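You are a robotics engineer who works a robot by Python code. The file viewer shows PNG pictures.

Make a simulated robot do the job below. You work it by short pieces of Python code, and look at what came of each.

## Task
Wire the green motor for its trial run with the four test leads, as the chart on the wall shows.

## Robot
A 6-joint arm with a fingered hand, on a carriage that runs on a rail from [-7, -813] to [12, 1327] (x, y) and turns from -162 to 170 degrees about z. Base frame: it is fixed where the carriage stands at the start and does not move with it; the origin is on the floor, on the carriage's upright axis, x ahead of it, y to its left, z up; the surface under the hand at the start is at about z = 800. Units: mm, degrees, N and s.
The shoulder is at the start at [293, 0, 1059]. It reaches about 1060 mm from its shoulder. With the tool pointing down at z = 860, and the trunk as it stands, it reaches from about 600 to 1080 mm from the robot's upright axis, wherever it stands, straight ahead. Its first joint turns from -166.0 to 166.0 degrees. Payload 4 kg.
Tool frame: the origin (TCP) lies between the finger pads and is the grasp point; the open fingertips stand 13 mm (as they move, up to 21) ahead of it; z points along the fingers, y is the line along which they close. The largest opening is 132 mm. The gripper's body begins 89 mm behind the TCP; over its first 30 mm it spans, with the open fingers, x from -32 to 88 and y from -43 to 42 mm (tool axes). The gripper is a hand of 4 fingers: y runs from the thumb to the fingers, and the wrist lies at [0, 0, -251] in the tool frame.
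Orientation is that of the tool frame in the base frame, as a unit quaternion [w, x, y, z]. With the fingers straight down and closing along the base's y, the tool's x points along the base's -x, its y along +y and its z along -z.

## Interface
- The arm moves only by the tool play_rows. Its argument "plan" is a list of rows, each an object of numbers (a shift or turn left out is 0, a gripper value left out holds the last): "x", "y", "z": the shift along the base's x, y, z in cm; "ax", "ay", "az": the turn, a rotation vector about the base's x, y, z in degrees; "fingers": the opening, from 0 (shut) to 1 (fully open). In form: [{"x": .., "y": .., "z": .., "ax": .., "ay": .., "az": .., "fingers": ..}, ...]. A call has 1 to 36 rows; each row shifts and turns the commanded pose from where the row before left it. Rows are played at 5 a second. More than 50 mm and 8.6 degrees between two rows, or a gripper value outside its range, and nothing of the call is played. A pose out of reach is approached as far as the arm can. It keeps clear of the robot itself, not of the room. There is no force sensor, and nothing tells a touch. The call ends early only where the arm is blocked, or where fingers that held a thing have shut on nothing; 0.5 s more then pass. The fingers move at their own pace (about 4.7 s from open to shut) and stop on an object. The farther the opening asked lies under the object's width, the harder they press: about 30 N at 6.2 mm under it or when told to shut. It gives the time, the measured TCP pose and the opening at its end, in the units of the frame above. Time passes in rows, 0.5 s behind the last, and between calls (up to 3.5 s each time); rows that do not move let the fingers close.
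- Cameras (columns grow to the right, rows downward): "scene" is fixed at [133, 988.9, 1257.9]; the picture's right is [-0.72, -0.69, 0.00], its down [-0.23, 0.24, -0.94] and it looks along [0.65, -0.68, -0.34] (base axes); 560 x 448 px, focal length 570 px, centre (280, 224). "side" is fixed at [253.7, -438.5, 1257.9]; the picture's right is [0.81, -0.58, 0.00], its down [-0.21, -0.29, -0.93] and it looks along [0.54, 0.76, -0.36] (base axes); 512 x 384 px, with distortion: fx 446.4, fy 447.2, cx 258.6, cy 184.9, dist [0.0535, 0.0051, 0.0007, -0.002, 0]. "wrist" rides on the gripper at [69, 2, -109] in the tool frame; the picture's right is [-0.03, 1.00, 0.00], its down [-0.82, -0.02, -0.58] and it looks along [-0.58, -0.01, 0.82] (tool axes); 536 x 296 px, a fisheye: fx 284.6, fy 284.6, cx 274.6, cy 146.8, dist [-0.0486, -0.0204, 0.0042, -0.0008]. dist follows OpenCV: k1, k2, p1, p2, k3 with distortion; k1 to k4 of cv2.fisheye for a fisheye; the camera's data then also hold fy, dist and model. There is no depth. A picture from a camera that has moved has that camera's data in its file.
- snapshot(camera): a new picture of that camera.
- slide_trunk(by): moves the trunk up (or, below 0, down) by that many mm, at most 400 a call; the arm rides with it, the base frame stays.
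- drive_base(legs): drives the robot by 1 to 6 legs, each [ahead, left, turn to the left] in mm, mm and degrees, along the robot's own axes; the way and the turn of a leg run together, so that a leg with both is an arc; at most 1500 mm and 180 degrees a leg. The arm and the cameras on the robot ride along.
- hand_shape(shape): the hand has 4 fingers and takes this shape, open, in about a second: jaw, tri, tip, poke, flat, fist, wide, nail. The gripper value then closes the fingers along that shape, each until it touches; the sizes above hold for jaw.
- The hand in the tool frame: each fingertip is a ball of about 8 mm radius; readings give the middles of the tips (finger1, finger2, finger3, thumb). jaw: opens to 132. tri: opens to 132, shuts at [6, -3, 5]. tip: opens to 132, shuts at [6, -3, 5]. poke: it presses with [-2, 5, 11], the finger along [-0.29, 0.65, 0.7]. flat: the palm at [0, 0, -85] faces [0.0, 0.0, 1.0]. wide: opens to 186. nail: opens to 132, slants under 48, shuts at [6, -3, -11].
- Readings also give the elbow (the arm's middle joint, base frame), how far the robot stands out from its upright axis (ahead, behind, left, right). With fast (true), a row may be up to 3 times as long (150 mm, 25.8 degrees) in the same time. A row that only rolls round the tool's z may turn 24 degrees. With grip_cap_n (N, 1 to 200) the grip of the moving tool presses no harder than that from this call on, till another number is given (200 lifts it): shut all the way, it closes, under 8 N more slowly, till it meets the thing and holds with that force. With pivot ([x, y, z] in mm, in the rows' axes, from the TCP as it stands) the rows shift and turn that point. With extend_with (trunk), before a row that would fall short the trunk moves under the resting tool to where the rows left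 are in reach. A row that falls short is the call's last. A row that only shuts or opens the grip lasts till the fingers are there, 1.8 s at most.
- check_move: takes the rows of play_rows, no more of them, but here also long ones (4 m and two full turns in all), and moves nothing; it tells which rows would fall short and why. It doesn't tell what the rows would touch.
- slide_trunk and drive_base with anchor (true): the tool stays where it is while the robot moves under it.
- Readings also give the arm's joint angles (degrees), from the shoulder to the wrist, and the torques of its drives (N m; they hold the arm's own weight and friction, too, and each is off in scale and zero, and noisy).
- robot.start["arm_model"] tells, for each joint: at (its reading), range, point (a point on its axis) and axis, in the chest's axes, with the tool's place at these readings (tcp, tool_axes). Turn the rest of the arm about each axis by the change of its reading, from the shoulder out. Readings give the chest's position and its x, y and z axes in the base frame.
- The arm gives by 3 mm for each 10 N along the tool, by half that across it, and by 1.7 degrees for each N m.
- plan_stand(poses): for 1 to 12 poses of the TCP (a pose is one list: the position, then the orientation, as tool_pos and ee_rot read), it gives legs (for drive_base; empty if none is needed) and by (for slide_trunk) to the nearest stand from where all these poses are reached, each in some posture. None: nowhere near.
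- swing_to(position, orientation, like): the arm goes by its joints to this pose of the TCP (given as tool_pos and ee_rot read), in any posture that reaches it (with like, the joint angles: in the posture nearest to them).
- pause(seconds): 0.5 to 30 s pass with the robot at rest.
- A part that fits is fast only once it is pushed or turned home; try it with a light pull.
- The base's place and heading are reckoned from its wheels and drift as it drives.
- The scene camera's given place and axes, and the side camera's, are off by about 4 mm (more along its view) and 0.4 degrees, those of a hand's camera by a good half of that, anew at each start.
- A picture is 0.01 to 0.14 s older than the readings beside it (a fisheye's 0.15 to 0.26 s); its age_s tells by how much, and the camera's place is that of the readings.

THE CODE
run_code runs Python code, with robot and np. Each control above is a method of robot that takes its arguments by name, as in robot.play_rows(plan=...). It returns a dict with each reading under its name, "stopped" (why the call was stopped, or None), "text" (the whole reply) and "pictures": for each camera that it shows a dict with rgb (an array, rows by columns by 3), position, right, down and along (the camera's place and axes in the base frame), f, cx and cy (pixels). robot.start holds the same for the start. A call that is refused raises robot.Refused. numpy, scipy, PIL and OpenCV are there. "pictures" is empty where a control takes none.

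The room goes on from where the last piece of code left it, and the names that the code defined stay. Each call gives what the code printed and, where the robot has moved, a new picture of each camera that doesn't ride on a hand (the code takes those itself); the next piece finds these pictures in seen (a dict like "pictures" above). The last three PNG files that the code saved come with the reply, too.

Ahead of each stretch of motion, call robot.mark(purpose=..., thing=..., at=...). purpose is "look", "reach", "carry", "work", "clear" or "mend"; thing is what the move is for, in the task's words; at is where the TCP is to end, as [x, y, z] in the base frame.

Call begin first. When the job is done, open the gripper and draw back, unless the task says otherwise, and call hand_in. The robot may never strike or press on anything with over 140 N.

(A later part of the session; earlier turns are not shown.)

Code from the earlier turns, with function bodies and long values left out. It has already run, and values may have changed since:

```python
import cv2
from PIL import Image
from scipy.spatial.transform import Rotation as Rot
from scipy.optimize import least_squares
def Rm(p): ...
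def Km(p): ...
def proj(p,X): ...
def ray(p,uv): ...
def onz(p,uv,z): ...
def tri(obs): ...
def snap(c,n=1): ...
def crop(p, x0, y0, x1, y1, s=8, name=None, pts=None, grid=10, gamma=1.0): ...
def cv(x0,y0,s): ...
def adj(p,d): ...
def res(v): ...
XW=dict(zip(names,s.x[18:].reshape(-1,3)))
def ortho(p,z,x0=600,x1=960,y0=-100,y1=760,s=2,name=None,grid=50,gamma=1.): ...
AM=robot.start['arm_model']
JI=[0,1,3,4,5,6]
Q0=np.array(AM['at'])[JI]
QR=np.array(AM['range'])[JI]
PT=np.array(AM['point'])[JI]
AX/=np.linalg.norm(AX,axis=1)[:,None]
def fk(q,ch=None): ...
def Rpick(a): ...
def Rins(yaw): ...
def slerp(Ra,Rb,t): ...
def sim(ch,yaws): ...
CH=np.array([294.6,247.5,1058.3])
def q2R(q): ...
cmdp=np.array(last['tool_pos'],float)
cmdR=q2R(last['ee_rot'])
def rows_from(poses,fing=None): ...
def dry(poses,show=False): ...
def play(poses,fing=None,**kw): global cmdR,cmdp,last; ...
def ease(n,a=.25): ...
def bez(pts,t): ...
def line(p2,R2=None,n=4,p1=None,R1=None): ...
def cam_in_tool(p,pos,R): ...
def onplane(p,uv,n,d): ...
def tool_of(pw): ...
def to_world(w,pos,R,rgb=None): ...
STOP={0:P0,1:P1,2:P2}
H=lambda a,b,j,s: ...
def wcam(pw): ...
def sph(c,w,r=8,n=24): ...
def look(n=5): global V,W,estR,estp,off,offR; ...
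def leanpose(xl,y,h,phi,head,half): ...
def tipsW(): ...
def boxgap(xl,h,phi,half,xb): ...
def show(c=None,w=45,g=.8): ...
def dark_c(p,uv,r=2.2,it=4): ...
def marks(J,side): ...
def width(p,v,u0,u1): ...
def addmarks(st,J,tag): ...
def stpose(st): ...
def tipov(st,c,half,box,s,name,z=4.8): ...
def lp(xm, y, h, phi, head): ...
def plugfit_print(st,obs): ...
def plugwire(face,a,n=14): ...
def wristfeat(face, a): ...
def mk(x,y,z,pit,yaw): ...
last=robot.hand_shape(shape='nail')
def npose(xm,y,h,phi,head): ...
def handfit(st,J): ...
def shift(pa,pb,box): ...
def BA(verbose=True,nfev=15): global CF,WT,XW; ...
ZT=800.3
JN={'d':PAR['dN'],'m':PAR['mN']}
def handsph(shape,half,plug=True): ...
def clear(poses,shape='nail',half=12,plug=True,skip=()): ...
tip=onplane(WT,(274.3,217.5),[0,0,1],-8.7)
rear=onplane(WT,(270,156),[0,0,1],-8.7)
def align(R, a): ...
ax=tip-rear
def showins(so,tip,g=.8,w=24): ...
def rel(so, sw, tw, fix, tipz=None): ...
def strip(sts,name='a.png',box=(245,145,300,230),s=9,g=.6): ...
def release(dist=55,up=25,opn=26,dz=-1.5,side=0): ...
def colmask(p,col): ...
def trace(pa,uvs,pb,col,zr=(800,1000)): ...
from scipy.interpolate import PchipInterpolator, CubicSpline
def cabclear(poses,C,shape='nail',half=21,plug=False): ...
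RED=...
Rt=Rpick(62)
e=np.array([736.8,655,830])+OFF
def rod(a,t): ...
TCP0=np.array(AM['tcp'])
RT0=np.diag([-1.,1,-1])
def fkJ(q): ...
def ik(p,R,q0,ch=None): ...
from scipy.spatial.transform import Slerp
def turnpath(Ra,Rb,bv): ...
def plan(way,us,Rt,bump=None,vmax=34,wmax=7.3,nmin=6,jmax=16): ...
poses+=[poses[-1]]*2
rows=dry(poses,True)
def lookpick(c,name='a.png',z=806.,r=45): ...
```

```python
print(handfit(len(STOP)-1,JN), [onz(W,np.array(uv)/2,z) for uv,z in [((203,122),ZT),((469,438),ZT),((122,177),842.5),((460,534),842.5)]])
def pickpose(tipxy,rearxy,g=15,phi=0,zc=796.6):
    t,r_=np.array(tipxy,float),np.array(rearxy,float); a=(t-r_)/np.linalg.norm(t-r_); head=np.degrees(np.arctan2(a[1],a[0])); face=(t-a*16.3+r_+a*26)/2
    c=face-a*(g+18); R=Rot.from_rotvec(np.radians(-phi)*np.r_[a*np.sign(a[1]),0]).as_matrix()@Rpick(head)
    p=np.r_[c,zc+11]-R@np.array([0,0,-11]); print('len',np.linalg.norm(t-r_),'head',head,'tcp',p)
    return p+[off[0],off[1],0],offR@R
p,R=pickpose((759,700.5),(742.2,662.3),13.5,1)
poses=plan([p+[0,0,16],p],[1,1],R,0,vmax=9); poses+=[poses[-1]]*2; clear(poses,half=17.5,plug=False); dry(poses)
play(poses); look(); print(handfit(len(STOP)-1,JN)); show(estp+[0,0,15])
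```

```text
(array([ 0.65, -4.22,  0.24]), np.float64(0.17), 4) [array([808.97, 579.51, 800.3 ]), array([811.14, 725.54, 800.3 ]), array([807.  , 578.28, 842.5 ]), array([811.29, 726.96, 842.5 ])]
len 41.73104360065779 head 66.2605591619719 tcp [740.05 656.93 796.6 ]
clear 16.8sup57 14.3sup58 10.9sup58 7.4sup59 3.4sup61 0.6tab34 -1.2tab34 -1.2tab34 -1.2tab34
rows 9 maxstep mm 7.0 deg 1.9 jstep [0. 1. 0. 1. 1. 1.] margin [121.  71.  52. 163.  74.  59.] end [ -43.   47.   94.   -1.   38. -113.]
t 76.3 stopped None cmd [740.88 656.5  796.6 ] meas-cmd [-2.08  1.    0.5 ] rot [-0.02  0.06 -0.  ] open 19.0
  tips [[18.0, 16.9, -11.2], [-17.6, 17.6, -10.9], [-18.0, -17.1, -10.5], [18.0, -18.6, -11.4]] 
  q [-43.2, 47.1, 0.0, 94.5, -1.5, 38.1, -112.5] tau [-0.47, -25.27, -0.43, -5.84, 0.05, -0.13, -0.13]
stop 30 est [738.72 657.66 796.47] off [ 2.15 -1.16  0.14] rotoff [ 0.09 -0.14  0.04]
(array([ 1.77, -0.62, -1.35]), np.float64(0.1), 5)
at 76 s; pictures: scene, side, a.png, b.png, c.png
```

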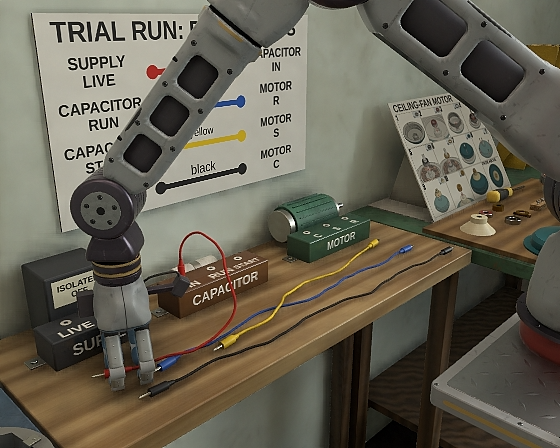

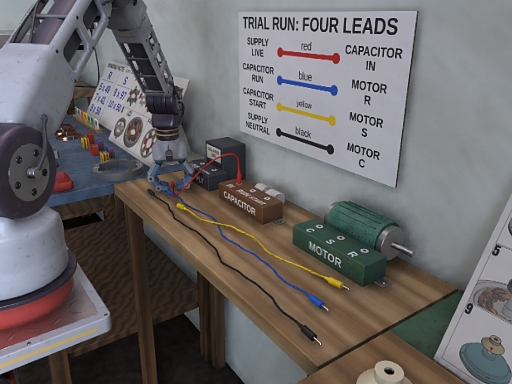

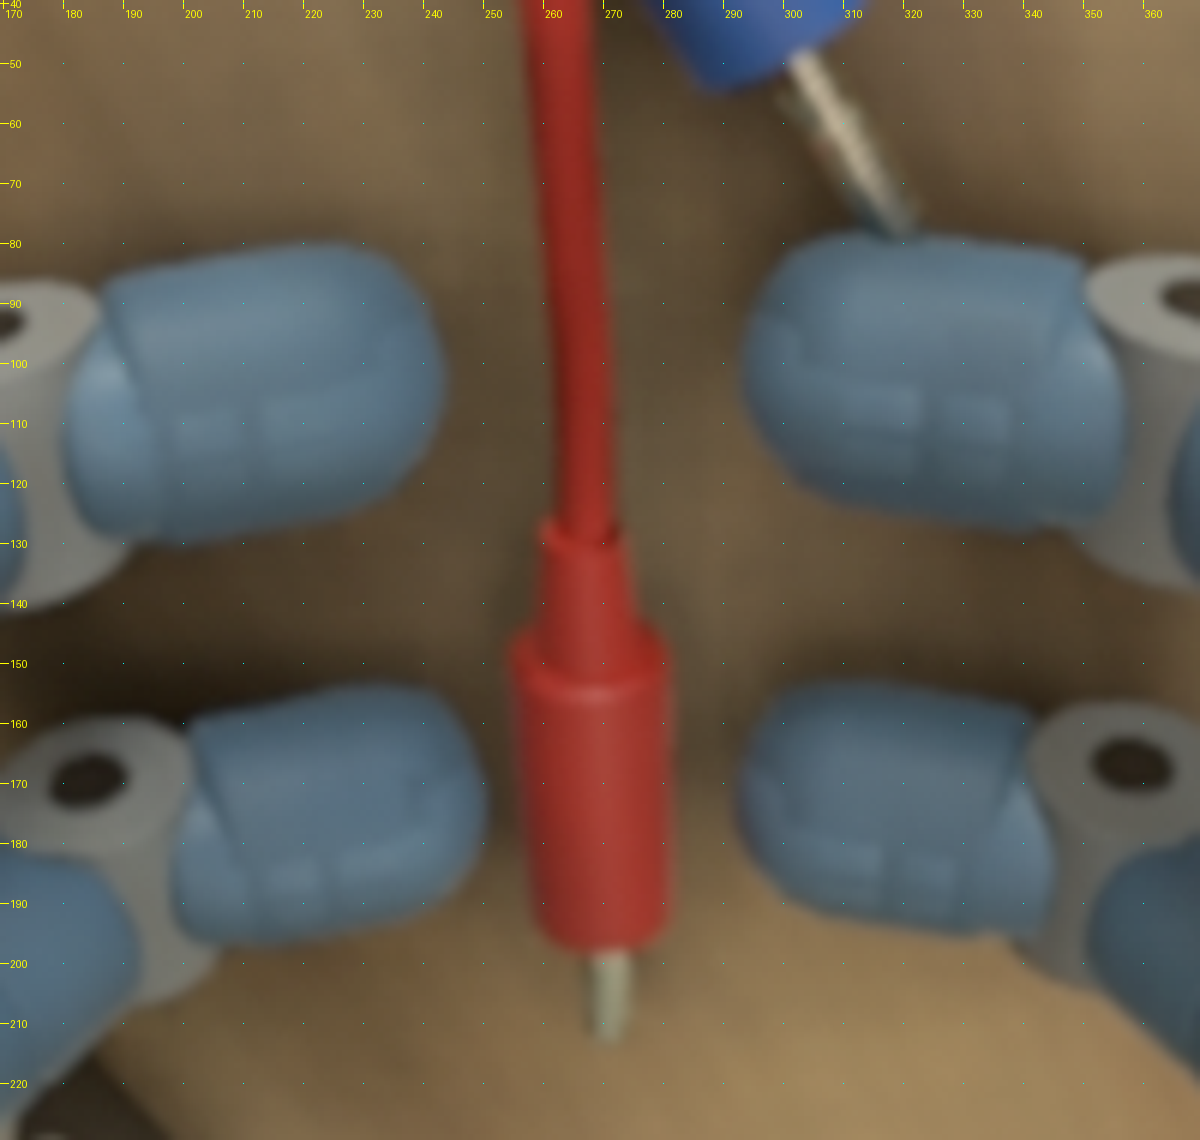

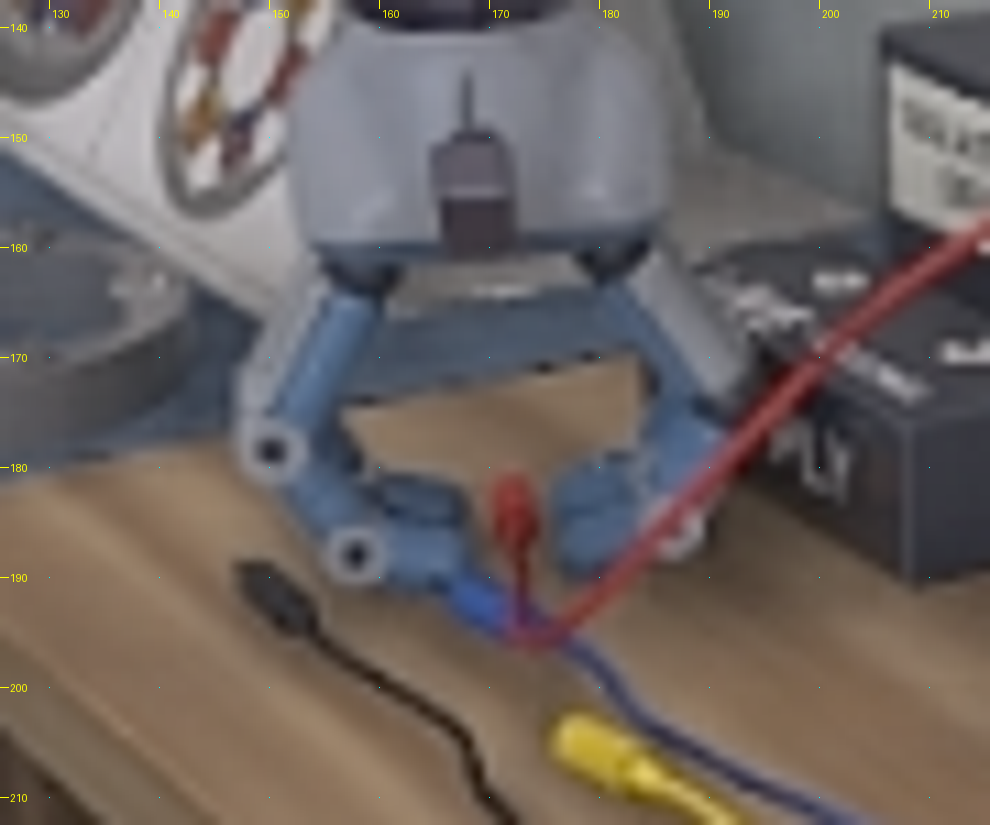

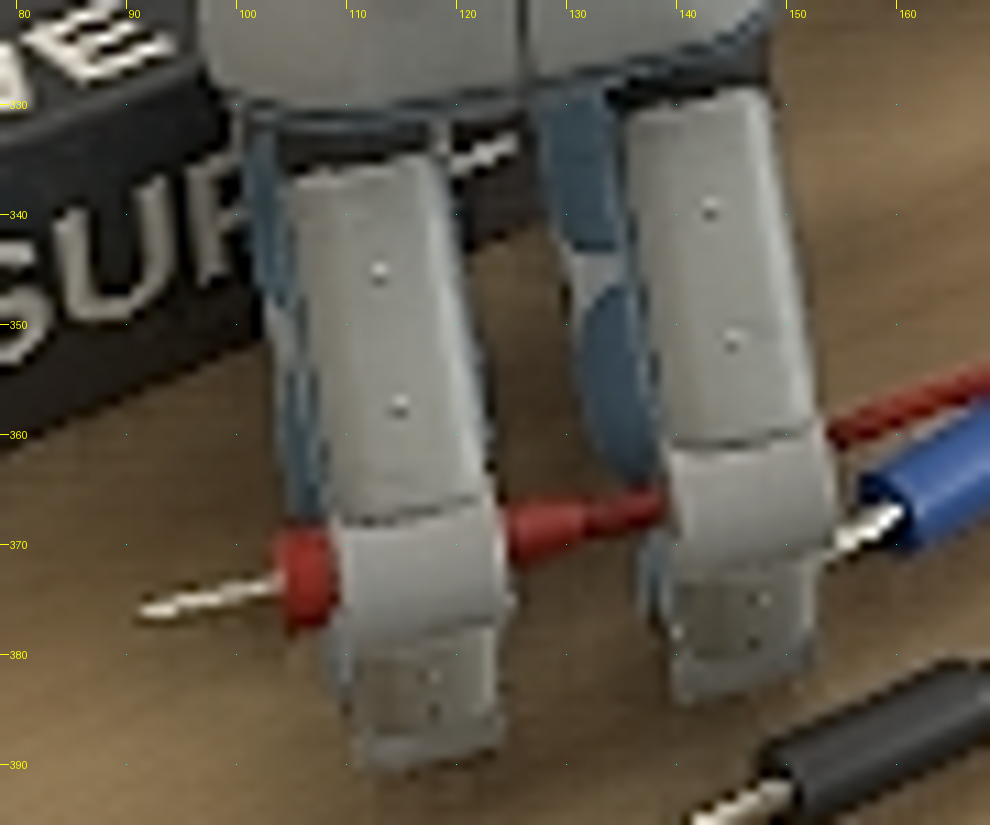

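```python
def grab(dy=0,dx=0,dz=.4,lift=(6,14,22,30),away=0):
    b=cmdp+dy*cmdR[:,1]+dx*cmdR[:,0]+[0,0,dz]
    return [(b,cmdR)]*7+[(b+[-away*z/lift[-1],0,z],cmdR) for z in lift]
play(grab(-.6,.5,away=3),0.0,grip_cap_n=5); look(5)
crop(V['wrist'],225,70,325,230,7,'a.png',gamma=.8,pts=wristfeat(*mk(-15,0,-8.7,0,0)))
```

```text
t 80.1 stopped None cmd [738.23 655.8  827.01] meas-cmd [-0.03 -1.3   0.69] rot [-0.02  0.06 -0.  ] open 2.5
  tips [[17.8, 7.0, -11.1], [-18.3, 11.9, -11.7], [-18.2, -10.5, -11.2], [17.8, -7.9, -10.5]] 
  q [-43.3, 44.0, 0.0, 95.0, -1.5, 40.7, -112.5] tau [0.08, -26.02, -0.34, -7.16, 0.09, 0.16, -0.11]
stop 31 est [737.98 657.03 828.11] off [ 0.25 -1.23 -1.1 ] rotoff [0.03 0.02 0.1 ]
at 80 s; pictures: scene, side, a.png
```

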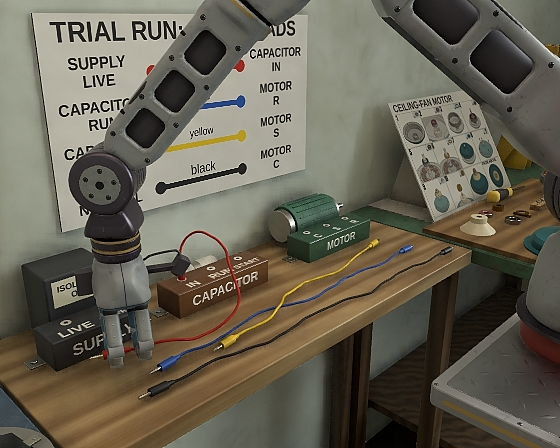

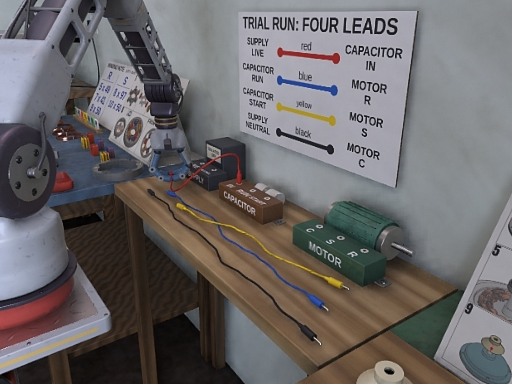

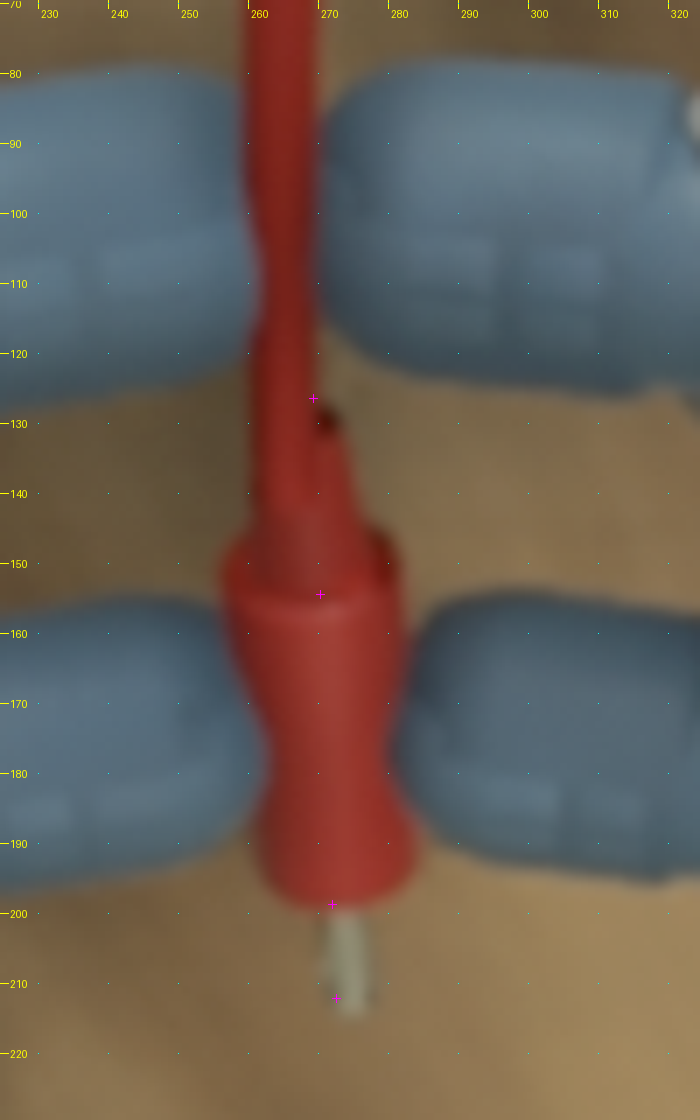

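```python
def inhand(tuv,ruv,z=-8.7):
    global tip,rear,ax
    tip=onplane(WT,tuv,[0,0,1],z); rear=onplane(WT,ruv,[0,0,1],z); ax=tip-rear; print('tip',tip,'rear',rear)
inhand((274.2,213.6),(269,150.5))
Rt=align(Rins(0),ax); tgt=XW['LIVE']+[0,0,15]-Rt@tip+[2,2.5,0]
poses=plan([cmdp+[5,4,45],tgt+[-45,-5,12],tgt],[.2,.85,1],Rt); poses+=[poses[-1]]*2
clear(poses); rows=dry(poses); t=robot.check_move(plan=rows)['text']; print(t)
if t.startswith('every'):
    robot.mark(purpose='carry',thing='red test lead to SUPPLY LIVE',at=(tgt-[0,0,31]).round().tolist())
    play(poses); look(8); showins('LIVE',tip)
```

```text
tip [-47.74   0.85  -8.7 ] rear [-6.01 -0.53 -8.7 ]
bump -0.3
clear 24.6sup57 31.6sup56 39.8sup56 48.1sup56 55.8sup56 62.8sup56 64.7tab39 66.0tab39 67.3tab39 68.9sup78 66.7sup78 64.1sup78 60.2sup76 55.3sup76 50.0sup76 44.3sup76 38.6sup76 32.7sup76 29.0sup76 25.4sup76 19.6sup76 13.0tow78 13.0tow78 13.0tow78
rows 24 maxstep mm 13.8 deg 7.0 jstep [2. 2. 2. 9. 4. 5.] margin [104.  60.  40.  40.  36.  60.] end [ -54.   58.  104. -124.   79. -103.]
every row is in reach
fingertips at the last pose, as now bent (base frame): [[848.0, 676.0, 925.0], [847.0, 672.0, 888.0], [848.0, 695.0, 889.0], [849.0, 691.0, 925.0]]
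t 85.0 stopped None cmd [860.71 684.   907.66] meas-cmd [-1.21 -0.3   0.04] rot [0.06 0.16 0.  ] open 2.2
  tips [[18.1, 6.2, -11.2], [-18.3, 11.9, -11.7], [-18.2, -10.5, -11.2], [17.8, -7.9, -10.5]] 
  q [-54.4, 57.7, 0.0, 103.7, -124.3, 79.1, -103.3] tau [0.21, -28.95, -0.48, -4.25, -0.32, 1.14, -0.03]
stop 32 est [860.18 686.35 905.69] off [ 0.53 -2.35  1.96] rotoff [-0.11 -0.17 -0.16]
scene origin 39 288
side origin 177 134
tip-socket by readings [ 1.32  4.92 13.07]
at 85 s; pictures: scene, side, a.png, b.png
```

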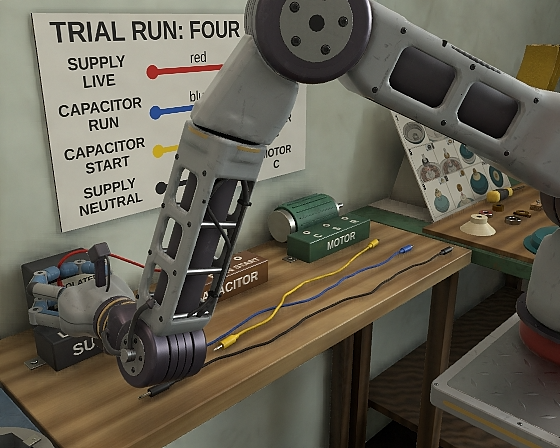

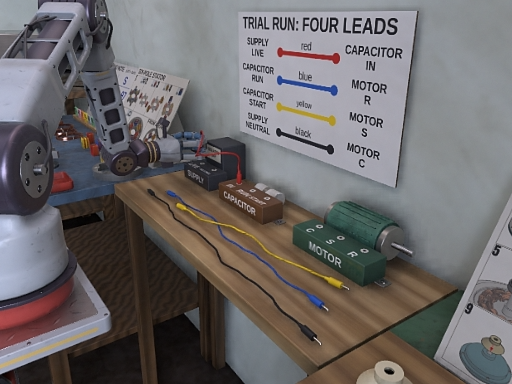

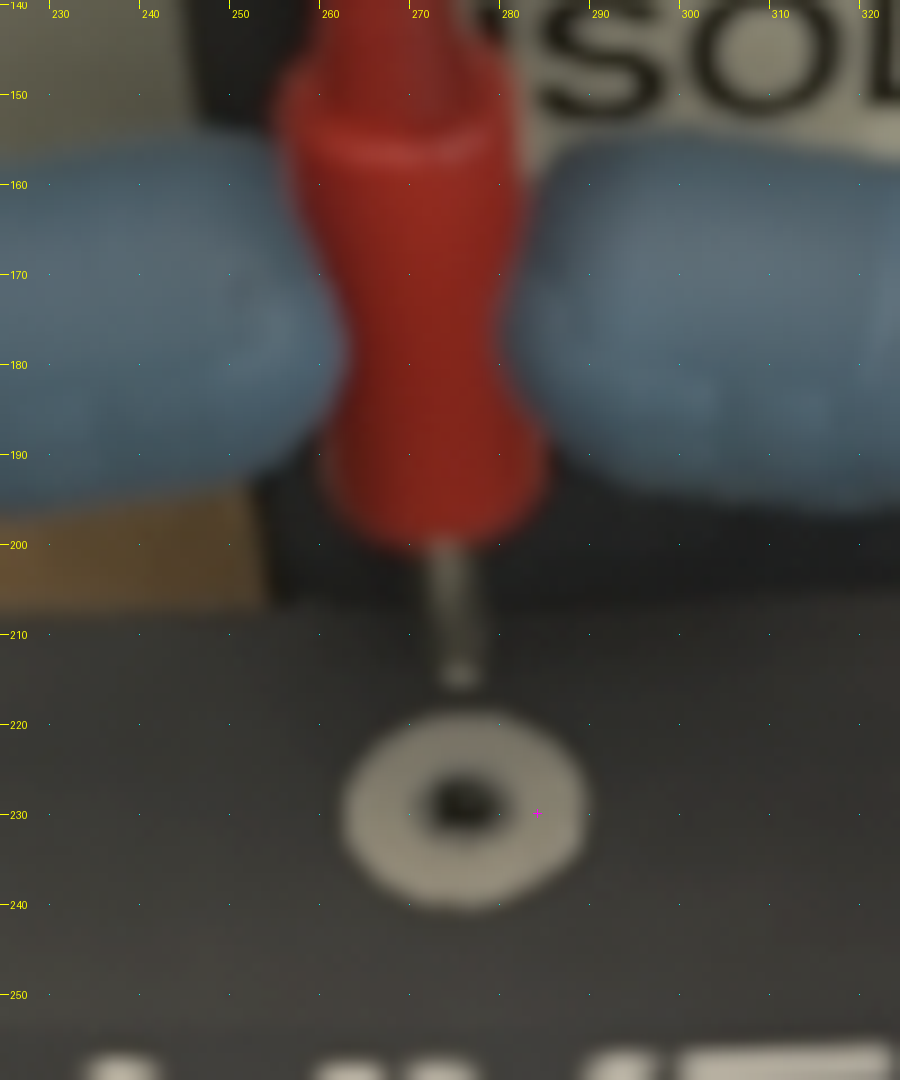

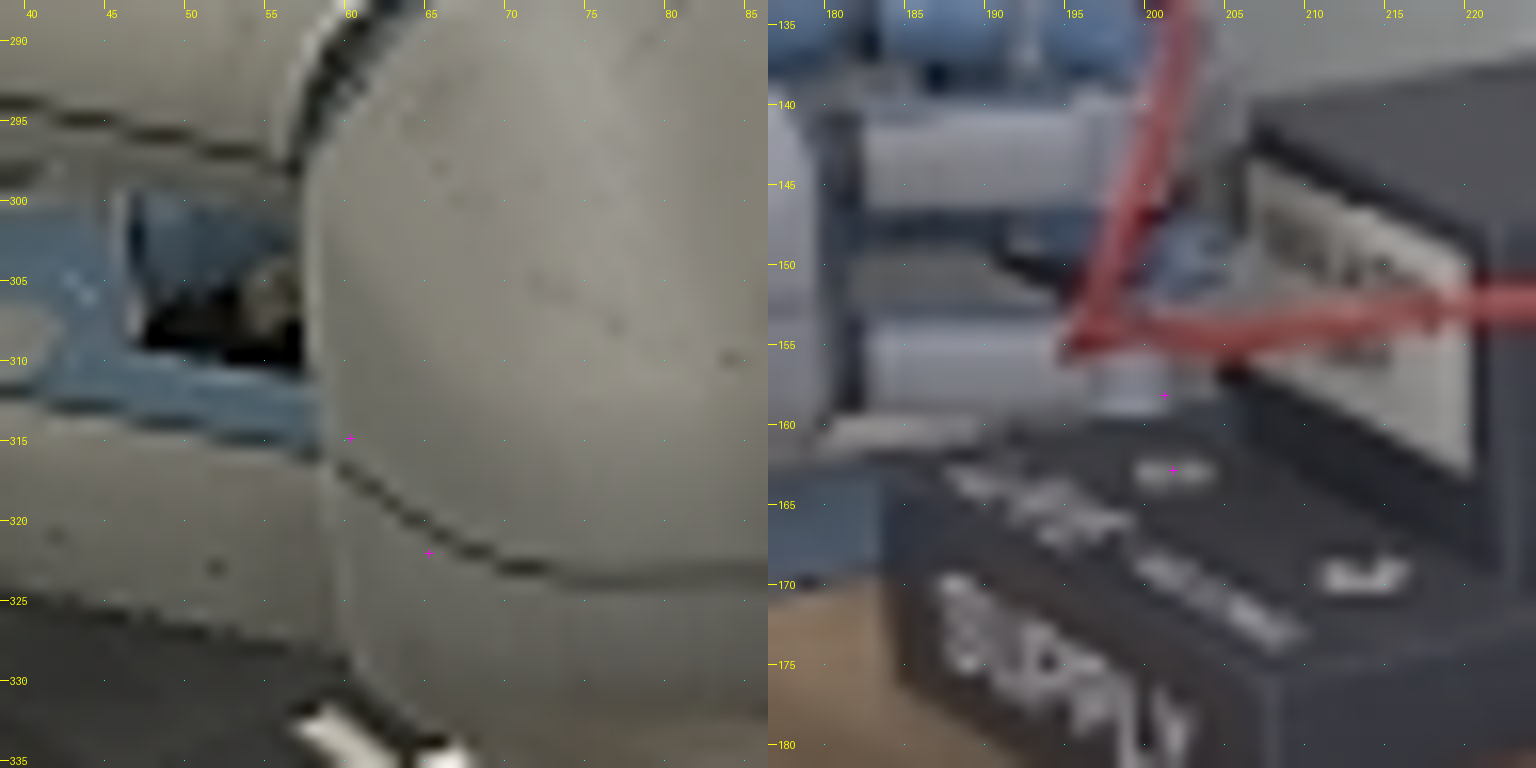

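```python
def ringfit(pw,uv,show=None,masktop=None):
    # socket centre in the tool frame, from the ring's outline
    _,R=tool_of(pw); n=R.T@[0,0,1.]; u0,v0=int(round(uv[0])),int(round(uv[1])); h=21; S=4
    g=(np.arange((2*h+1)*S)+.5)/S-.5-h; U,Vv=np.meshgrid(g+u0,g+v0)
    N=cv2.fisheye.undistortPoints(np.c_[U.ravel(),Vv.ravel()][None],Km(WT),np.array(WT['dist'],float))[0]; D=np.c_[N,np.ones(len(N))]@Rm(WT)
    I=((pw['rgb'][v0-h:v0+h+1,u0-h:u0+h+1,1:]/255.)**2.2).mean(2); yy,xx=np.mgrid[-h:h+1,-h:h+1]; M=(xx/18.5)**2+(yy/15.5)**2<1
    M&=~((np.abs(xx+u0-274.5)<7)&(yy+v0<(masktop or 222)))
    def rad(c): X=WT['position']+D*((c-WT['position'])@n/(D@n))[:,None]; return np.linalg.norm(X-c,axis=1).reshape(U.shape)
    def f(q):
        r=rad(q[:3]); sm=lambda a:np.clip(a/.15+.5,0,1); top=sm(8-r); L=[top,sm(2.6-r),np.clip(sm(8-rad(q[:3]-n*1.5))-top,0,1)]
        B=[cv2.resize(cv2.GaussianBlur(a,(49,49),abs(q[3])*S),(2*h+1,)*2,interpolation=cv2.INTER_AREA) for a in L]
        A=np.array([b_[M] for b_ in B+[B[0]*xx,B[0]*yy,xx*0+1.,xx,yy]]).T; return A@np.linalg.lstsq(A,I[M],rcond=None)[0]-I[M]
    s=least_squares(f,np.r_[WT['position']+ray(WT,uv)*165,1.2],diff_step=None,x_scale=1,jac='3-point'); return s.x,np.std(s.fun)/np.ptp(I[M])
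print(ringfit(STOP[20]['wrist'],(272.2,228)),ringfit(STOP[21]['wrist'],(275.7,220.7)),ringfit(V['wrist'],(276,229),masktop=219),sep='\n')
def knuckles(pw):
    out=[]
    for uv,x in [((187,92),26.5),((341,87),26.5),((420,124),27.2),((197,168),-9.5),((346,166),-9.5)]: out.append(onplane(WT,dark_c(pw,uv,9,8),[1,0,0],x))
    return np.array(out)
def handray(st,so,sw,ov=None):
    S=STOP[st]; p,R=tool_of(S['wrist']); K=knuckles(S['wrist']); d=R@ray(WT,sw); X=XW[so]
    tcp=lambda L:X-d*L-R@WT['position']; L0=(X[2]-(p+R@WT['position'])[2])/d[2]; ims=[]
    for c in ('scene','side'):
        U=proj(CF[c],tcp(L0)+K@R.T); dU=proj(CF[c],tcp(L0+1)+K@R.T)-U; O=np.array([dark_c(S[c],u,2.) for u in U]); dl=((O-U)*dU).sum(1)/(dU*dU).sum(1)
        print(c,'socket x in tool',np.array([(WT['position']+ray(WT,sw)*(L0+a))[0] for a in dl]),'miss',np.linalg.norm(O-U-dl[:,None]*dU,axis=1))
        u,v=U.mean(0).astype(int); ims.append(np.array(crop(S[c],u-40,v-25,u+40,v+25,10,None,pts=U,gamma=.7)))
    if ov: Image.fromarray(np.hstack(ims)).save(ov)
handray(20,'IN',(272.26,227.91),'a.png'); sw=dark_c(V['wrist'],(276,229),7); handray(32,'LIVE',sw,'b.png')
d=rel('LIVE',sw,(275.5,214.5),None,-8.7)
```

```text
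(array([-69.75,  -0.83,  -1.38,   1.2 ]), np.float64(0.06535225976583194))
(array([-60.74,   1.44,  -3.61,   1.1 ]), np.float64(0.04898567217502741))
(array([-67.31,   1.59,  -4.3 ,   1.12]), np.float64(0.056472599961201284))
scene socket x in tool [-65.62 -64.22 -64.21 -63.33 -63.7 ] miss [1.46 0.21 0.36 0.2  1.11]
side socket x in tool [-65.42 -73.52 -64.5  -77.69 -62.06] miss [0.97 2.65 0.15 0.04 0.04]
scene socket x in tool [-61.38 -60.84 -61.1  -59.49 -53.31] miss [0.35 0.23 1.51 1.4  3.37]
side socket x in tool [-63.04 -64.14 -69.02 -51.73 -64.7 ] miss [0.01 1.81 0.97 2.89 3.01]
hand shift against readings [-0.81 -4.65  0.  ] ring px 27.983903175863116
 wrist only [ 0.52 -0.38 12.28] tip in tool [-48.5    1.53  -8.7 ]
at 85 s; pictures: a.png, b.png
```

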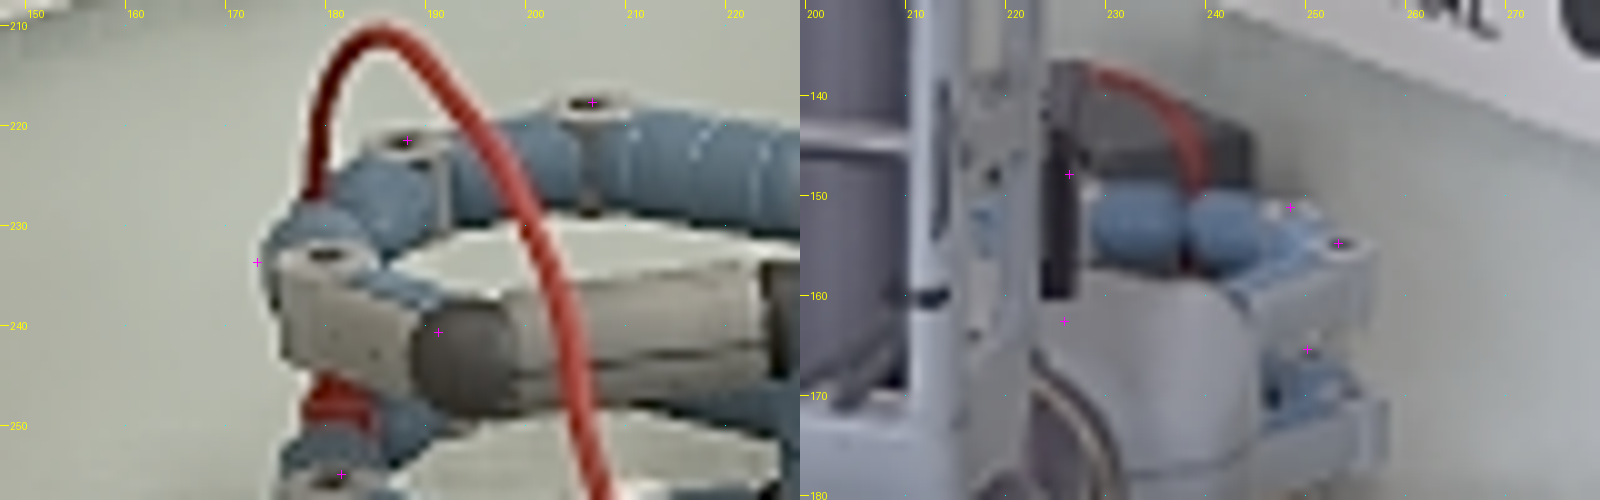

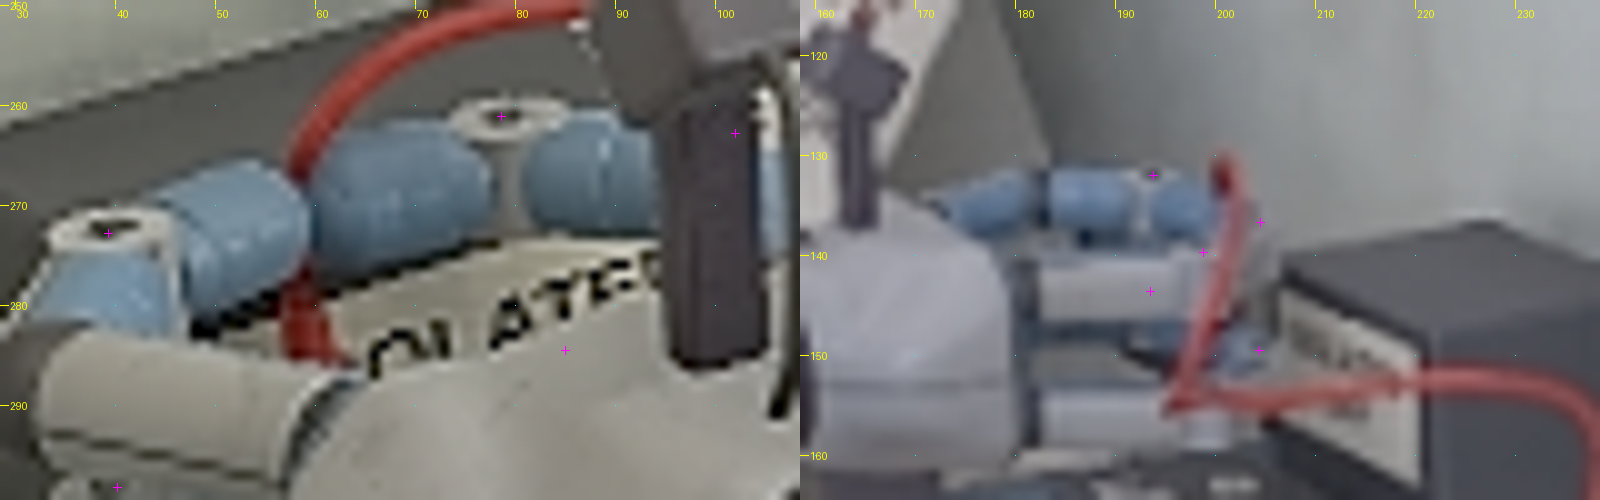

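```python
poses=line(cmdp+[.1,.4,-10],None,4); poses+=[poses[-1]]*2
play(poses,0.0,grip_cap_n=20); look(8); strip([32,33],box=(245,140,305,245))
print(ringfit(V['wrist'],(275,219),masktop=222))
```

```text
t 86.6 stopped None cmd [860.81 684.4  897.66] meas-cmd [-2.21  0.7  -1.76] rot [0.06 0.16 0.16] open 0.2
  tips [[18.2, 4.3, -12.4], [-17.3, 10.8, -12.1], [-18.0, -10.5, -12.1], [18.8, -7.1, -11.2]] 
  q [-54.5, 59.0, 0.0, 103.2, -124.3, 79.6, -102.6] tau [0.06, -28.27, -0.67, -5.18, -0.16, 1.25, -0.07]
stop 33 est [858.99 686.03 895.65] off [ 1.82 -1.63  2.01] rotoff [-0.14 -0.25 -0.08]
(array([-60.11,   1.41,   0.7 ,   0.77]), np.float64(0.0289543127999781))
at 89 s; pictures: scene, side, a.png
```

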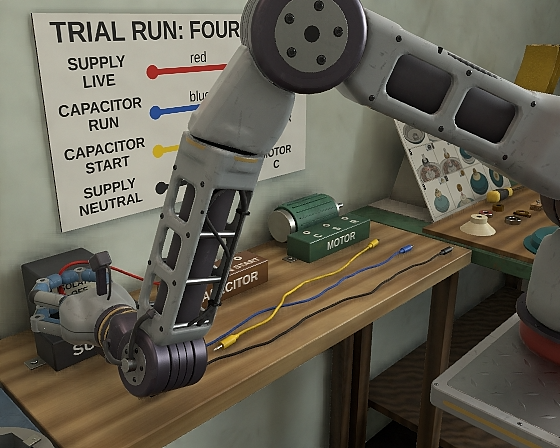

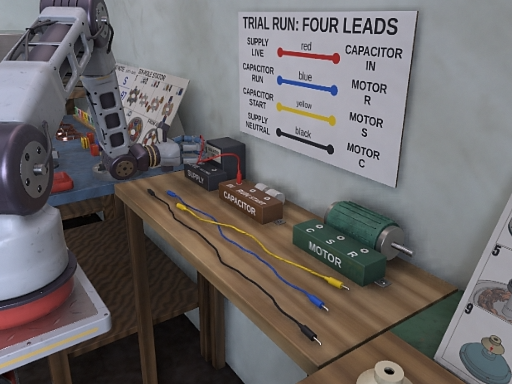

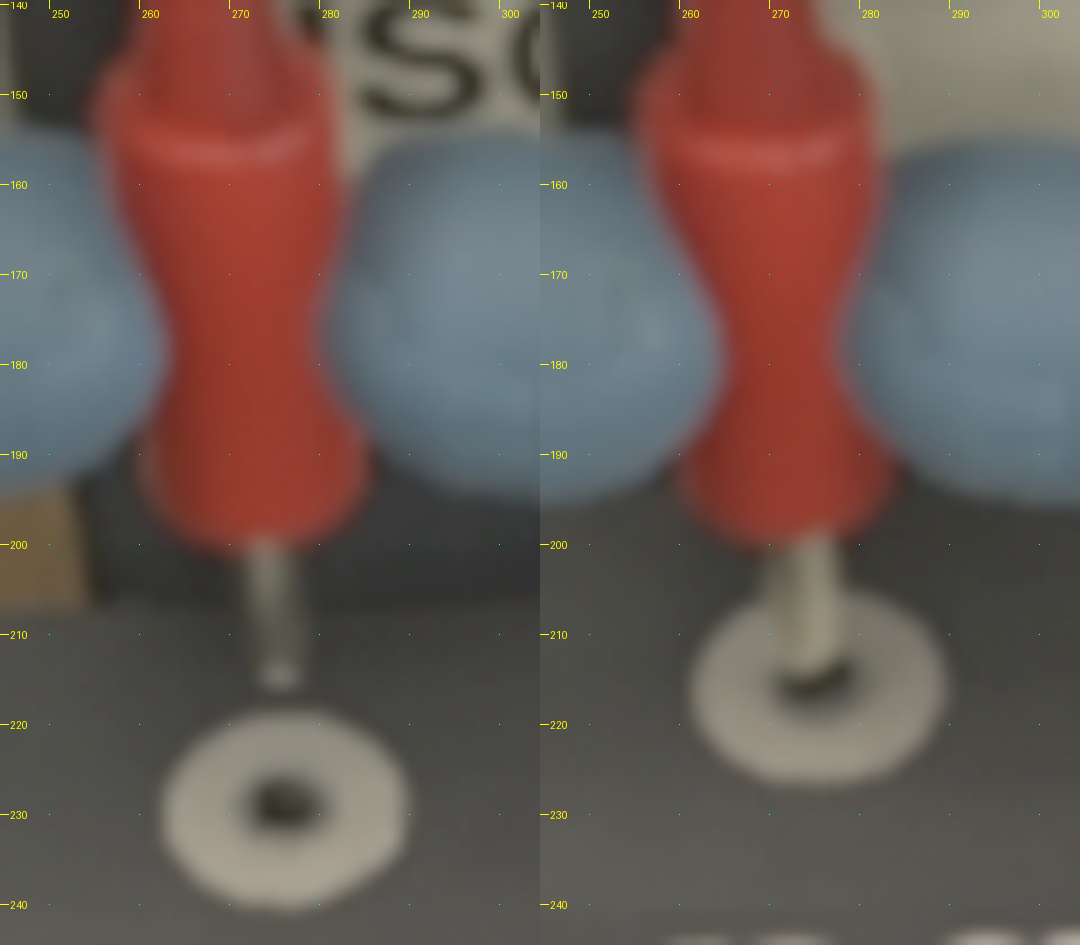

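```python
def sockrel(sw,xs,tw,tz):
    s_=onplane(WT,sw,[1,0,0],xs); t=onplane(WT,tw,[0,0,1],tz); d=cmdR@(t-s_); print('socket',s_,'tip',t,'tip-socket',d); return d
q,_=ringfit(V['wrist'],(275.5,215.5),masktop=217); sw=proj(WT,q[:3])[0]; print(q,sw)
handray(33,'LIVE',sw,'b.png')
d=sockrel(sw,-51.1,(273.7,213.8),-9.0)
print(shift(STOP[32]['scene'],V['scene'],(60,290,125,320)),shift(STOP[32]['side'],V['side'],(150,140,190,160)))
for c,X in (('scene',estp+[-110,0,10]),('side',estp+[-110,-30,0])): print(c,[proj(CF[c],X+e_)[0]-proj(CF[c],X)[0] for e_ in np.eye(3)])
```

```text
[-58.79   1.43  -0.84   1.05] [275.62 215.9 ]
scene socket x in tool [-50.12 -50.43 -53.48 -47.99 -55.84] miss [0.22 0.3  1.89 0.85 0.88]
side socket x in tool [-60.16 -51.44 -57.79 -41.65 -51.7 ] miss [1.56 0.42 0.76 2.61 2.81]
socket [-51.1    1.55  -7.47] tip [-47.56   0.59  -9.  ] tip-socket [-1.53  0.85  3.57]
(array([-4.16,  4.54]), 0.48) (array([-0.18,  3.94]), 0.978)
scene [array([-0.4 , -0.26]), array([-0.72,  0.27]), array([-0.09, -0.7 ])]
side [array([ 0.34, -0.06]), array([-0.16, -0.09]), array([-0.03, -0.35])]
at 89 s; pictures: b.png
```

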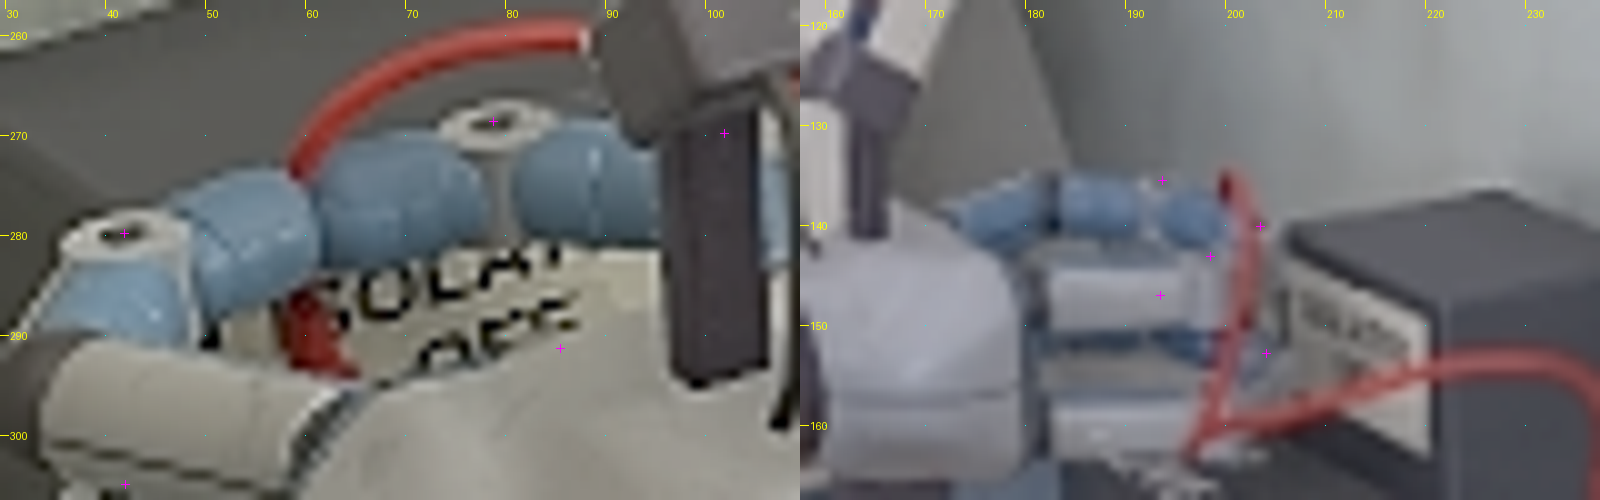

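```python
robot.mark(purpose='work',thing='red test lead into SUPPLY LIVE',at=(cmdp-[0,0,20]).round().tolist())
def enter(d,depth=9):
    b=cmdp-[d[0],d[1],0]; h=d[2]; zs=[h*.45,h+.7]+list(np.linspace(h+.7,h+depth,4)[1:]); return [(b-[0,0,z],cmdR) for z in zs+[zs[-1]]*2]
ztop=cmdp[2]-2.7
play(enter([-.85,.9,2.7])); look(8); strip([33,34],box=(245,140,305,245))
```

```text
t 90.2 stopped None cmd [861.66 683.5  885.96] meas-cmd [-2.26  0.3   0.94] rot [0.22 0.16 0.16] open 0.3
  tips [[18.2, 4.3, -12.4], [-17.3, 10.8, -12.1], [-18.0, -10.5, -12.1], [18.8, -7.1, -11.2]] 
  q [-54.4, 60.3, 0.0, 102.7, -124.6, 79.9, -101.9] tau [0.71, -26.47, -0.8, -4.19, 0.04, 0.51, -0.06]
stop 34 est [859.   685.8  884.29] off [ 2.66 -2.31  1.67] rotoff [-0.21 -0.23 -0.18]
at 90 s; pictures: scene, side, a.png
```

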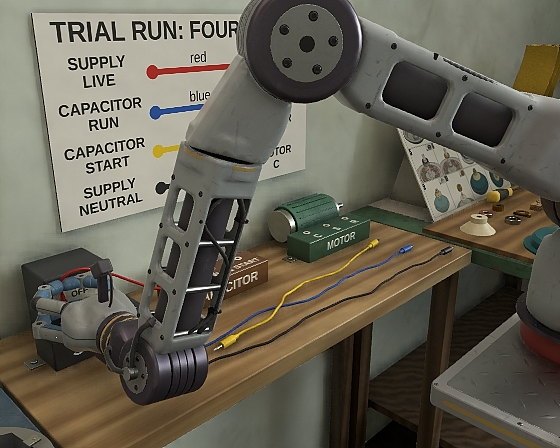

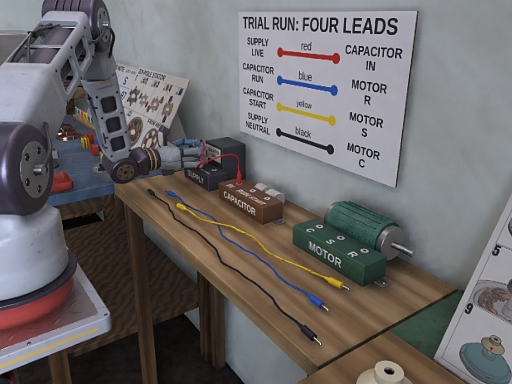

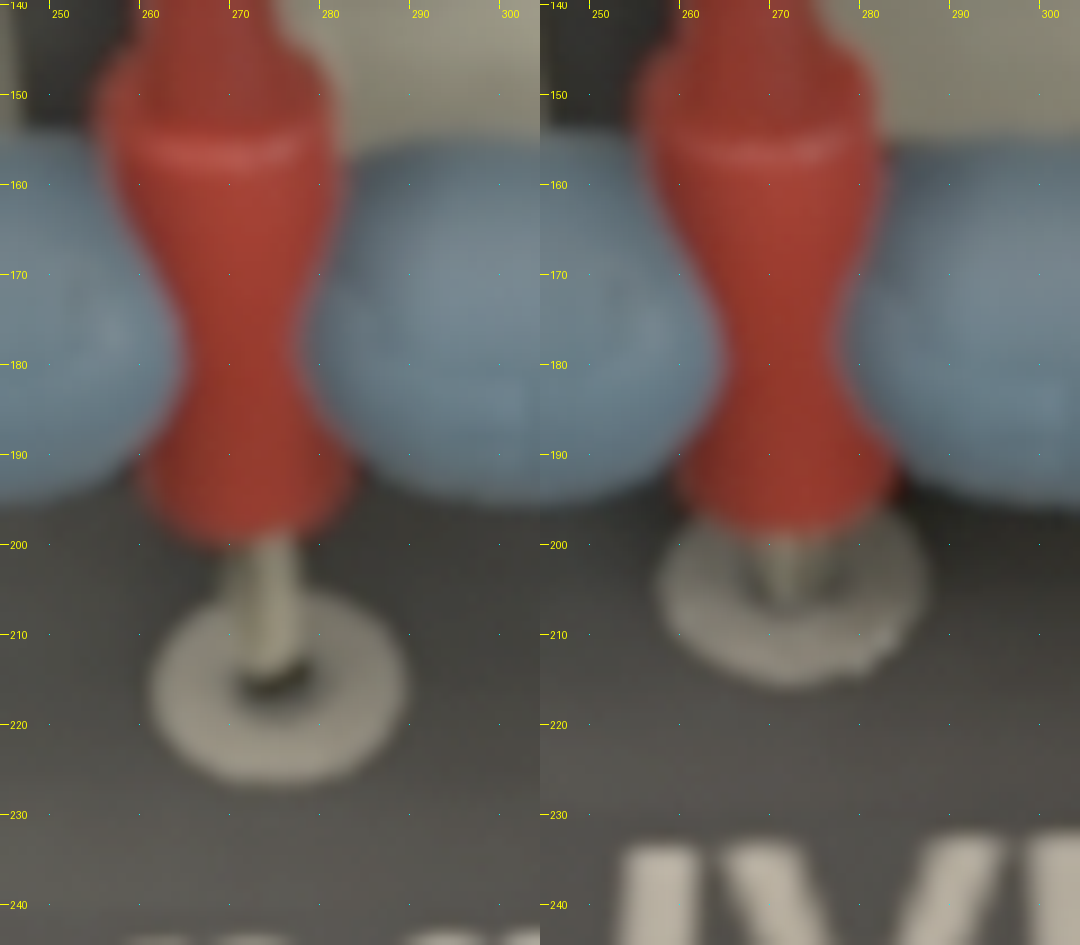

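```python
def home(over=22.0,pull=15.2):
    b=cmdp.copy(); at=lambda z:(np.r_[b[:2],z],cmdR); n0=len(STOP)
    play([at(z) for z in list(np.linspace(b[2],ztop-over,6)[1:])+[ztop-over]]); look(6)
    play([at(ztop-pull-3),at(ztop-pull),at(ztop-pull)]); look(6); strip([n0-1,n0,n0+1])
    print('hand moved under pull (px)',shift(STOP[n0]['wrist'],V['wrist'],(240,215,305,255)))
    crop(V['wrist'],0,0,536,296,2,'c.png',grid=0,gamma=.8)
home(); crop(V['side'],140,115,300,220,8,'b.png',gamma=.8)
```

```text
t 91.5 stopped None cmd [861.66 683.5  872.96] meas-cmd [-2.16 -1.    2.34] rot [0.14 0.16 0.08] open 0.3
  tips [[18.2, 4.3, -12.4], [-17.3, 10.8, -12.1], [-18.0, -10.9, -12.4], [18.8, -7.1, -11.2]] 
  q [-54.4, 61.6, 0.0, 101.9, -124.7, 80.3, -101.4] tau [1.1, -21.28, -0.61, -1.31, 0.71, -1.61, -0.05]
stop 35 est [859.46 686.06 874.89] off [ 2.19 -2.57 -1.93] rotoff [-0.22 -0.18 -0.15]
t 92.2 stopped None cmd [861.66 683.5  879.76] meas-cmd [-1.76  0.3  -2.96] rot [0.06 0.32 0.01] open 0.3
  tips [[18.2, 4.3, -12.4], [-18.1, 9.5, -12.6], [-18.0, -10.9, -12.4], [18.8, -7.1, -11.2]] 
  q [-54.5, 61.3, 0.0, 102.2, -124.6, 80.1, -101.6] tau [0.65, -31.9, -0.88, -6.48, -0.29, 2.72, -0.06]
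stop 36 est [859.69 685.74 875.83] off [ 1.96 -2.24  3.93] rotoff [-0.04 -0.42  0.06]
hand moved under pull (px) (array([-0.37, -0.03]), 0.999)
at 92 s; pictures: scene, side, a.png, c.png, b.png
```

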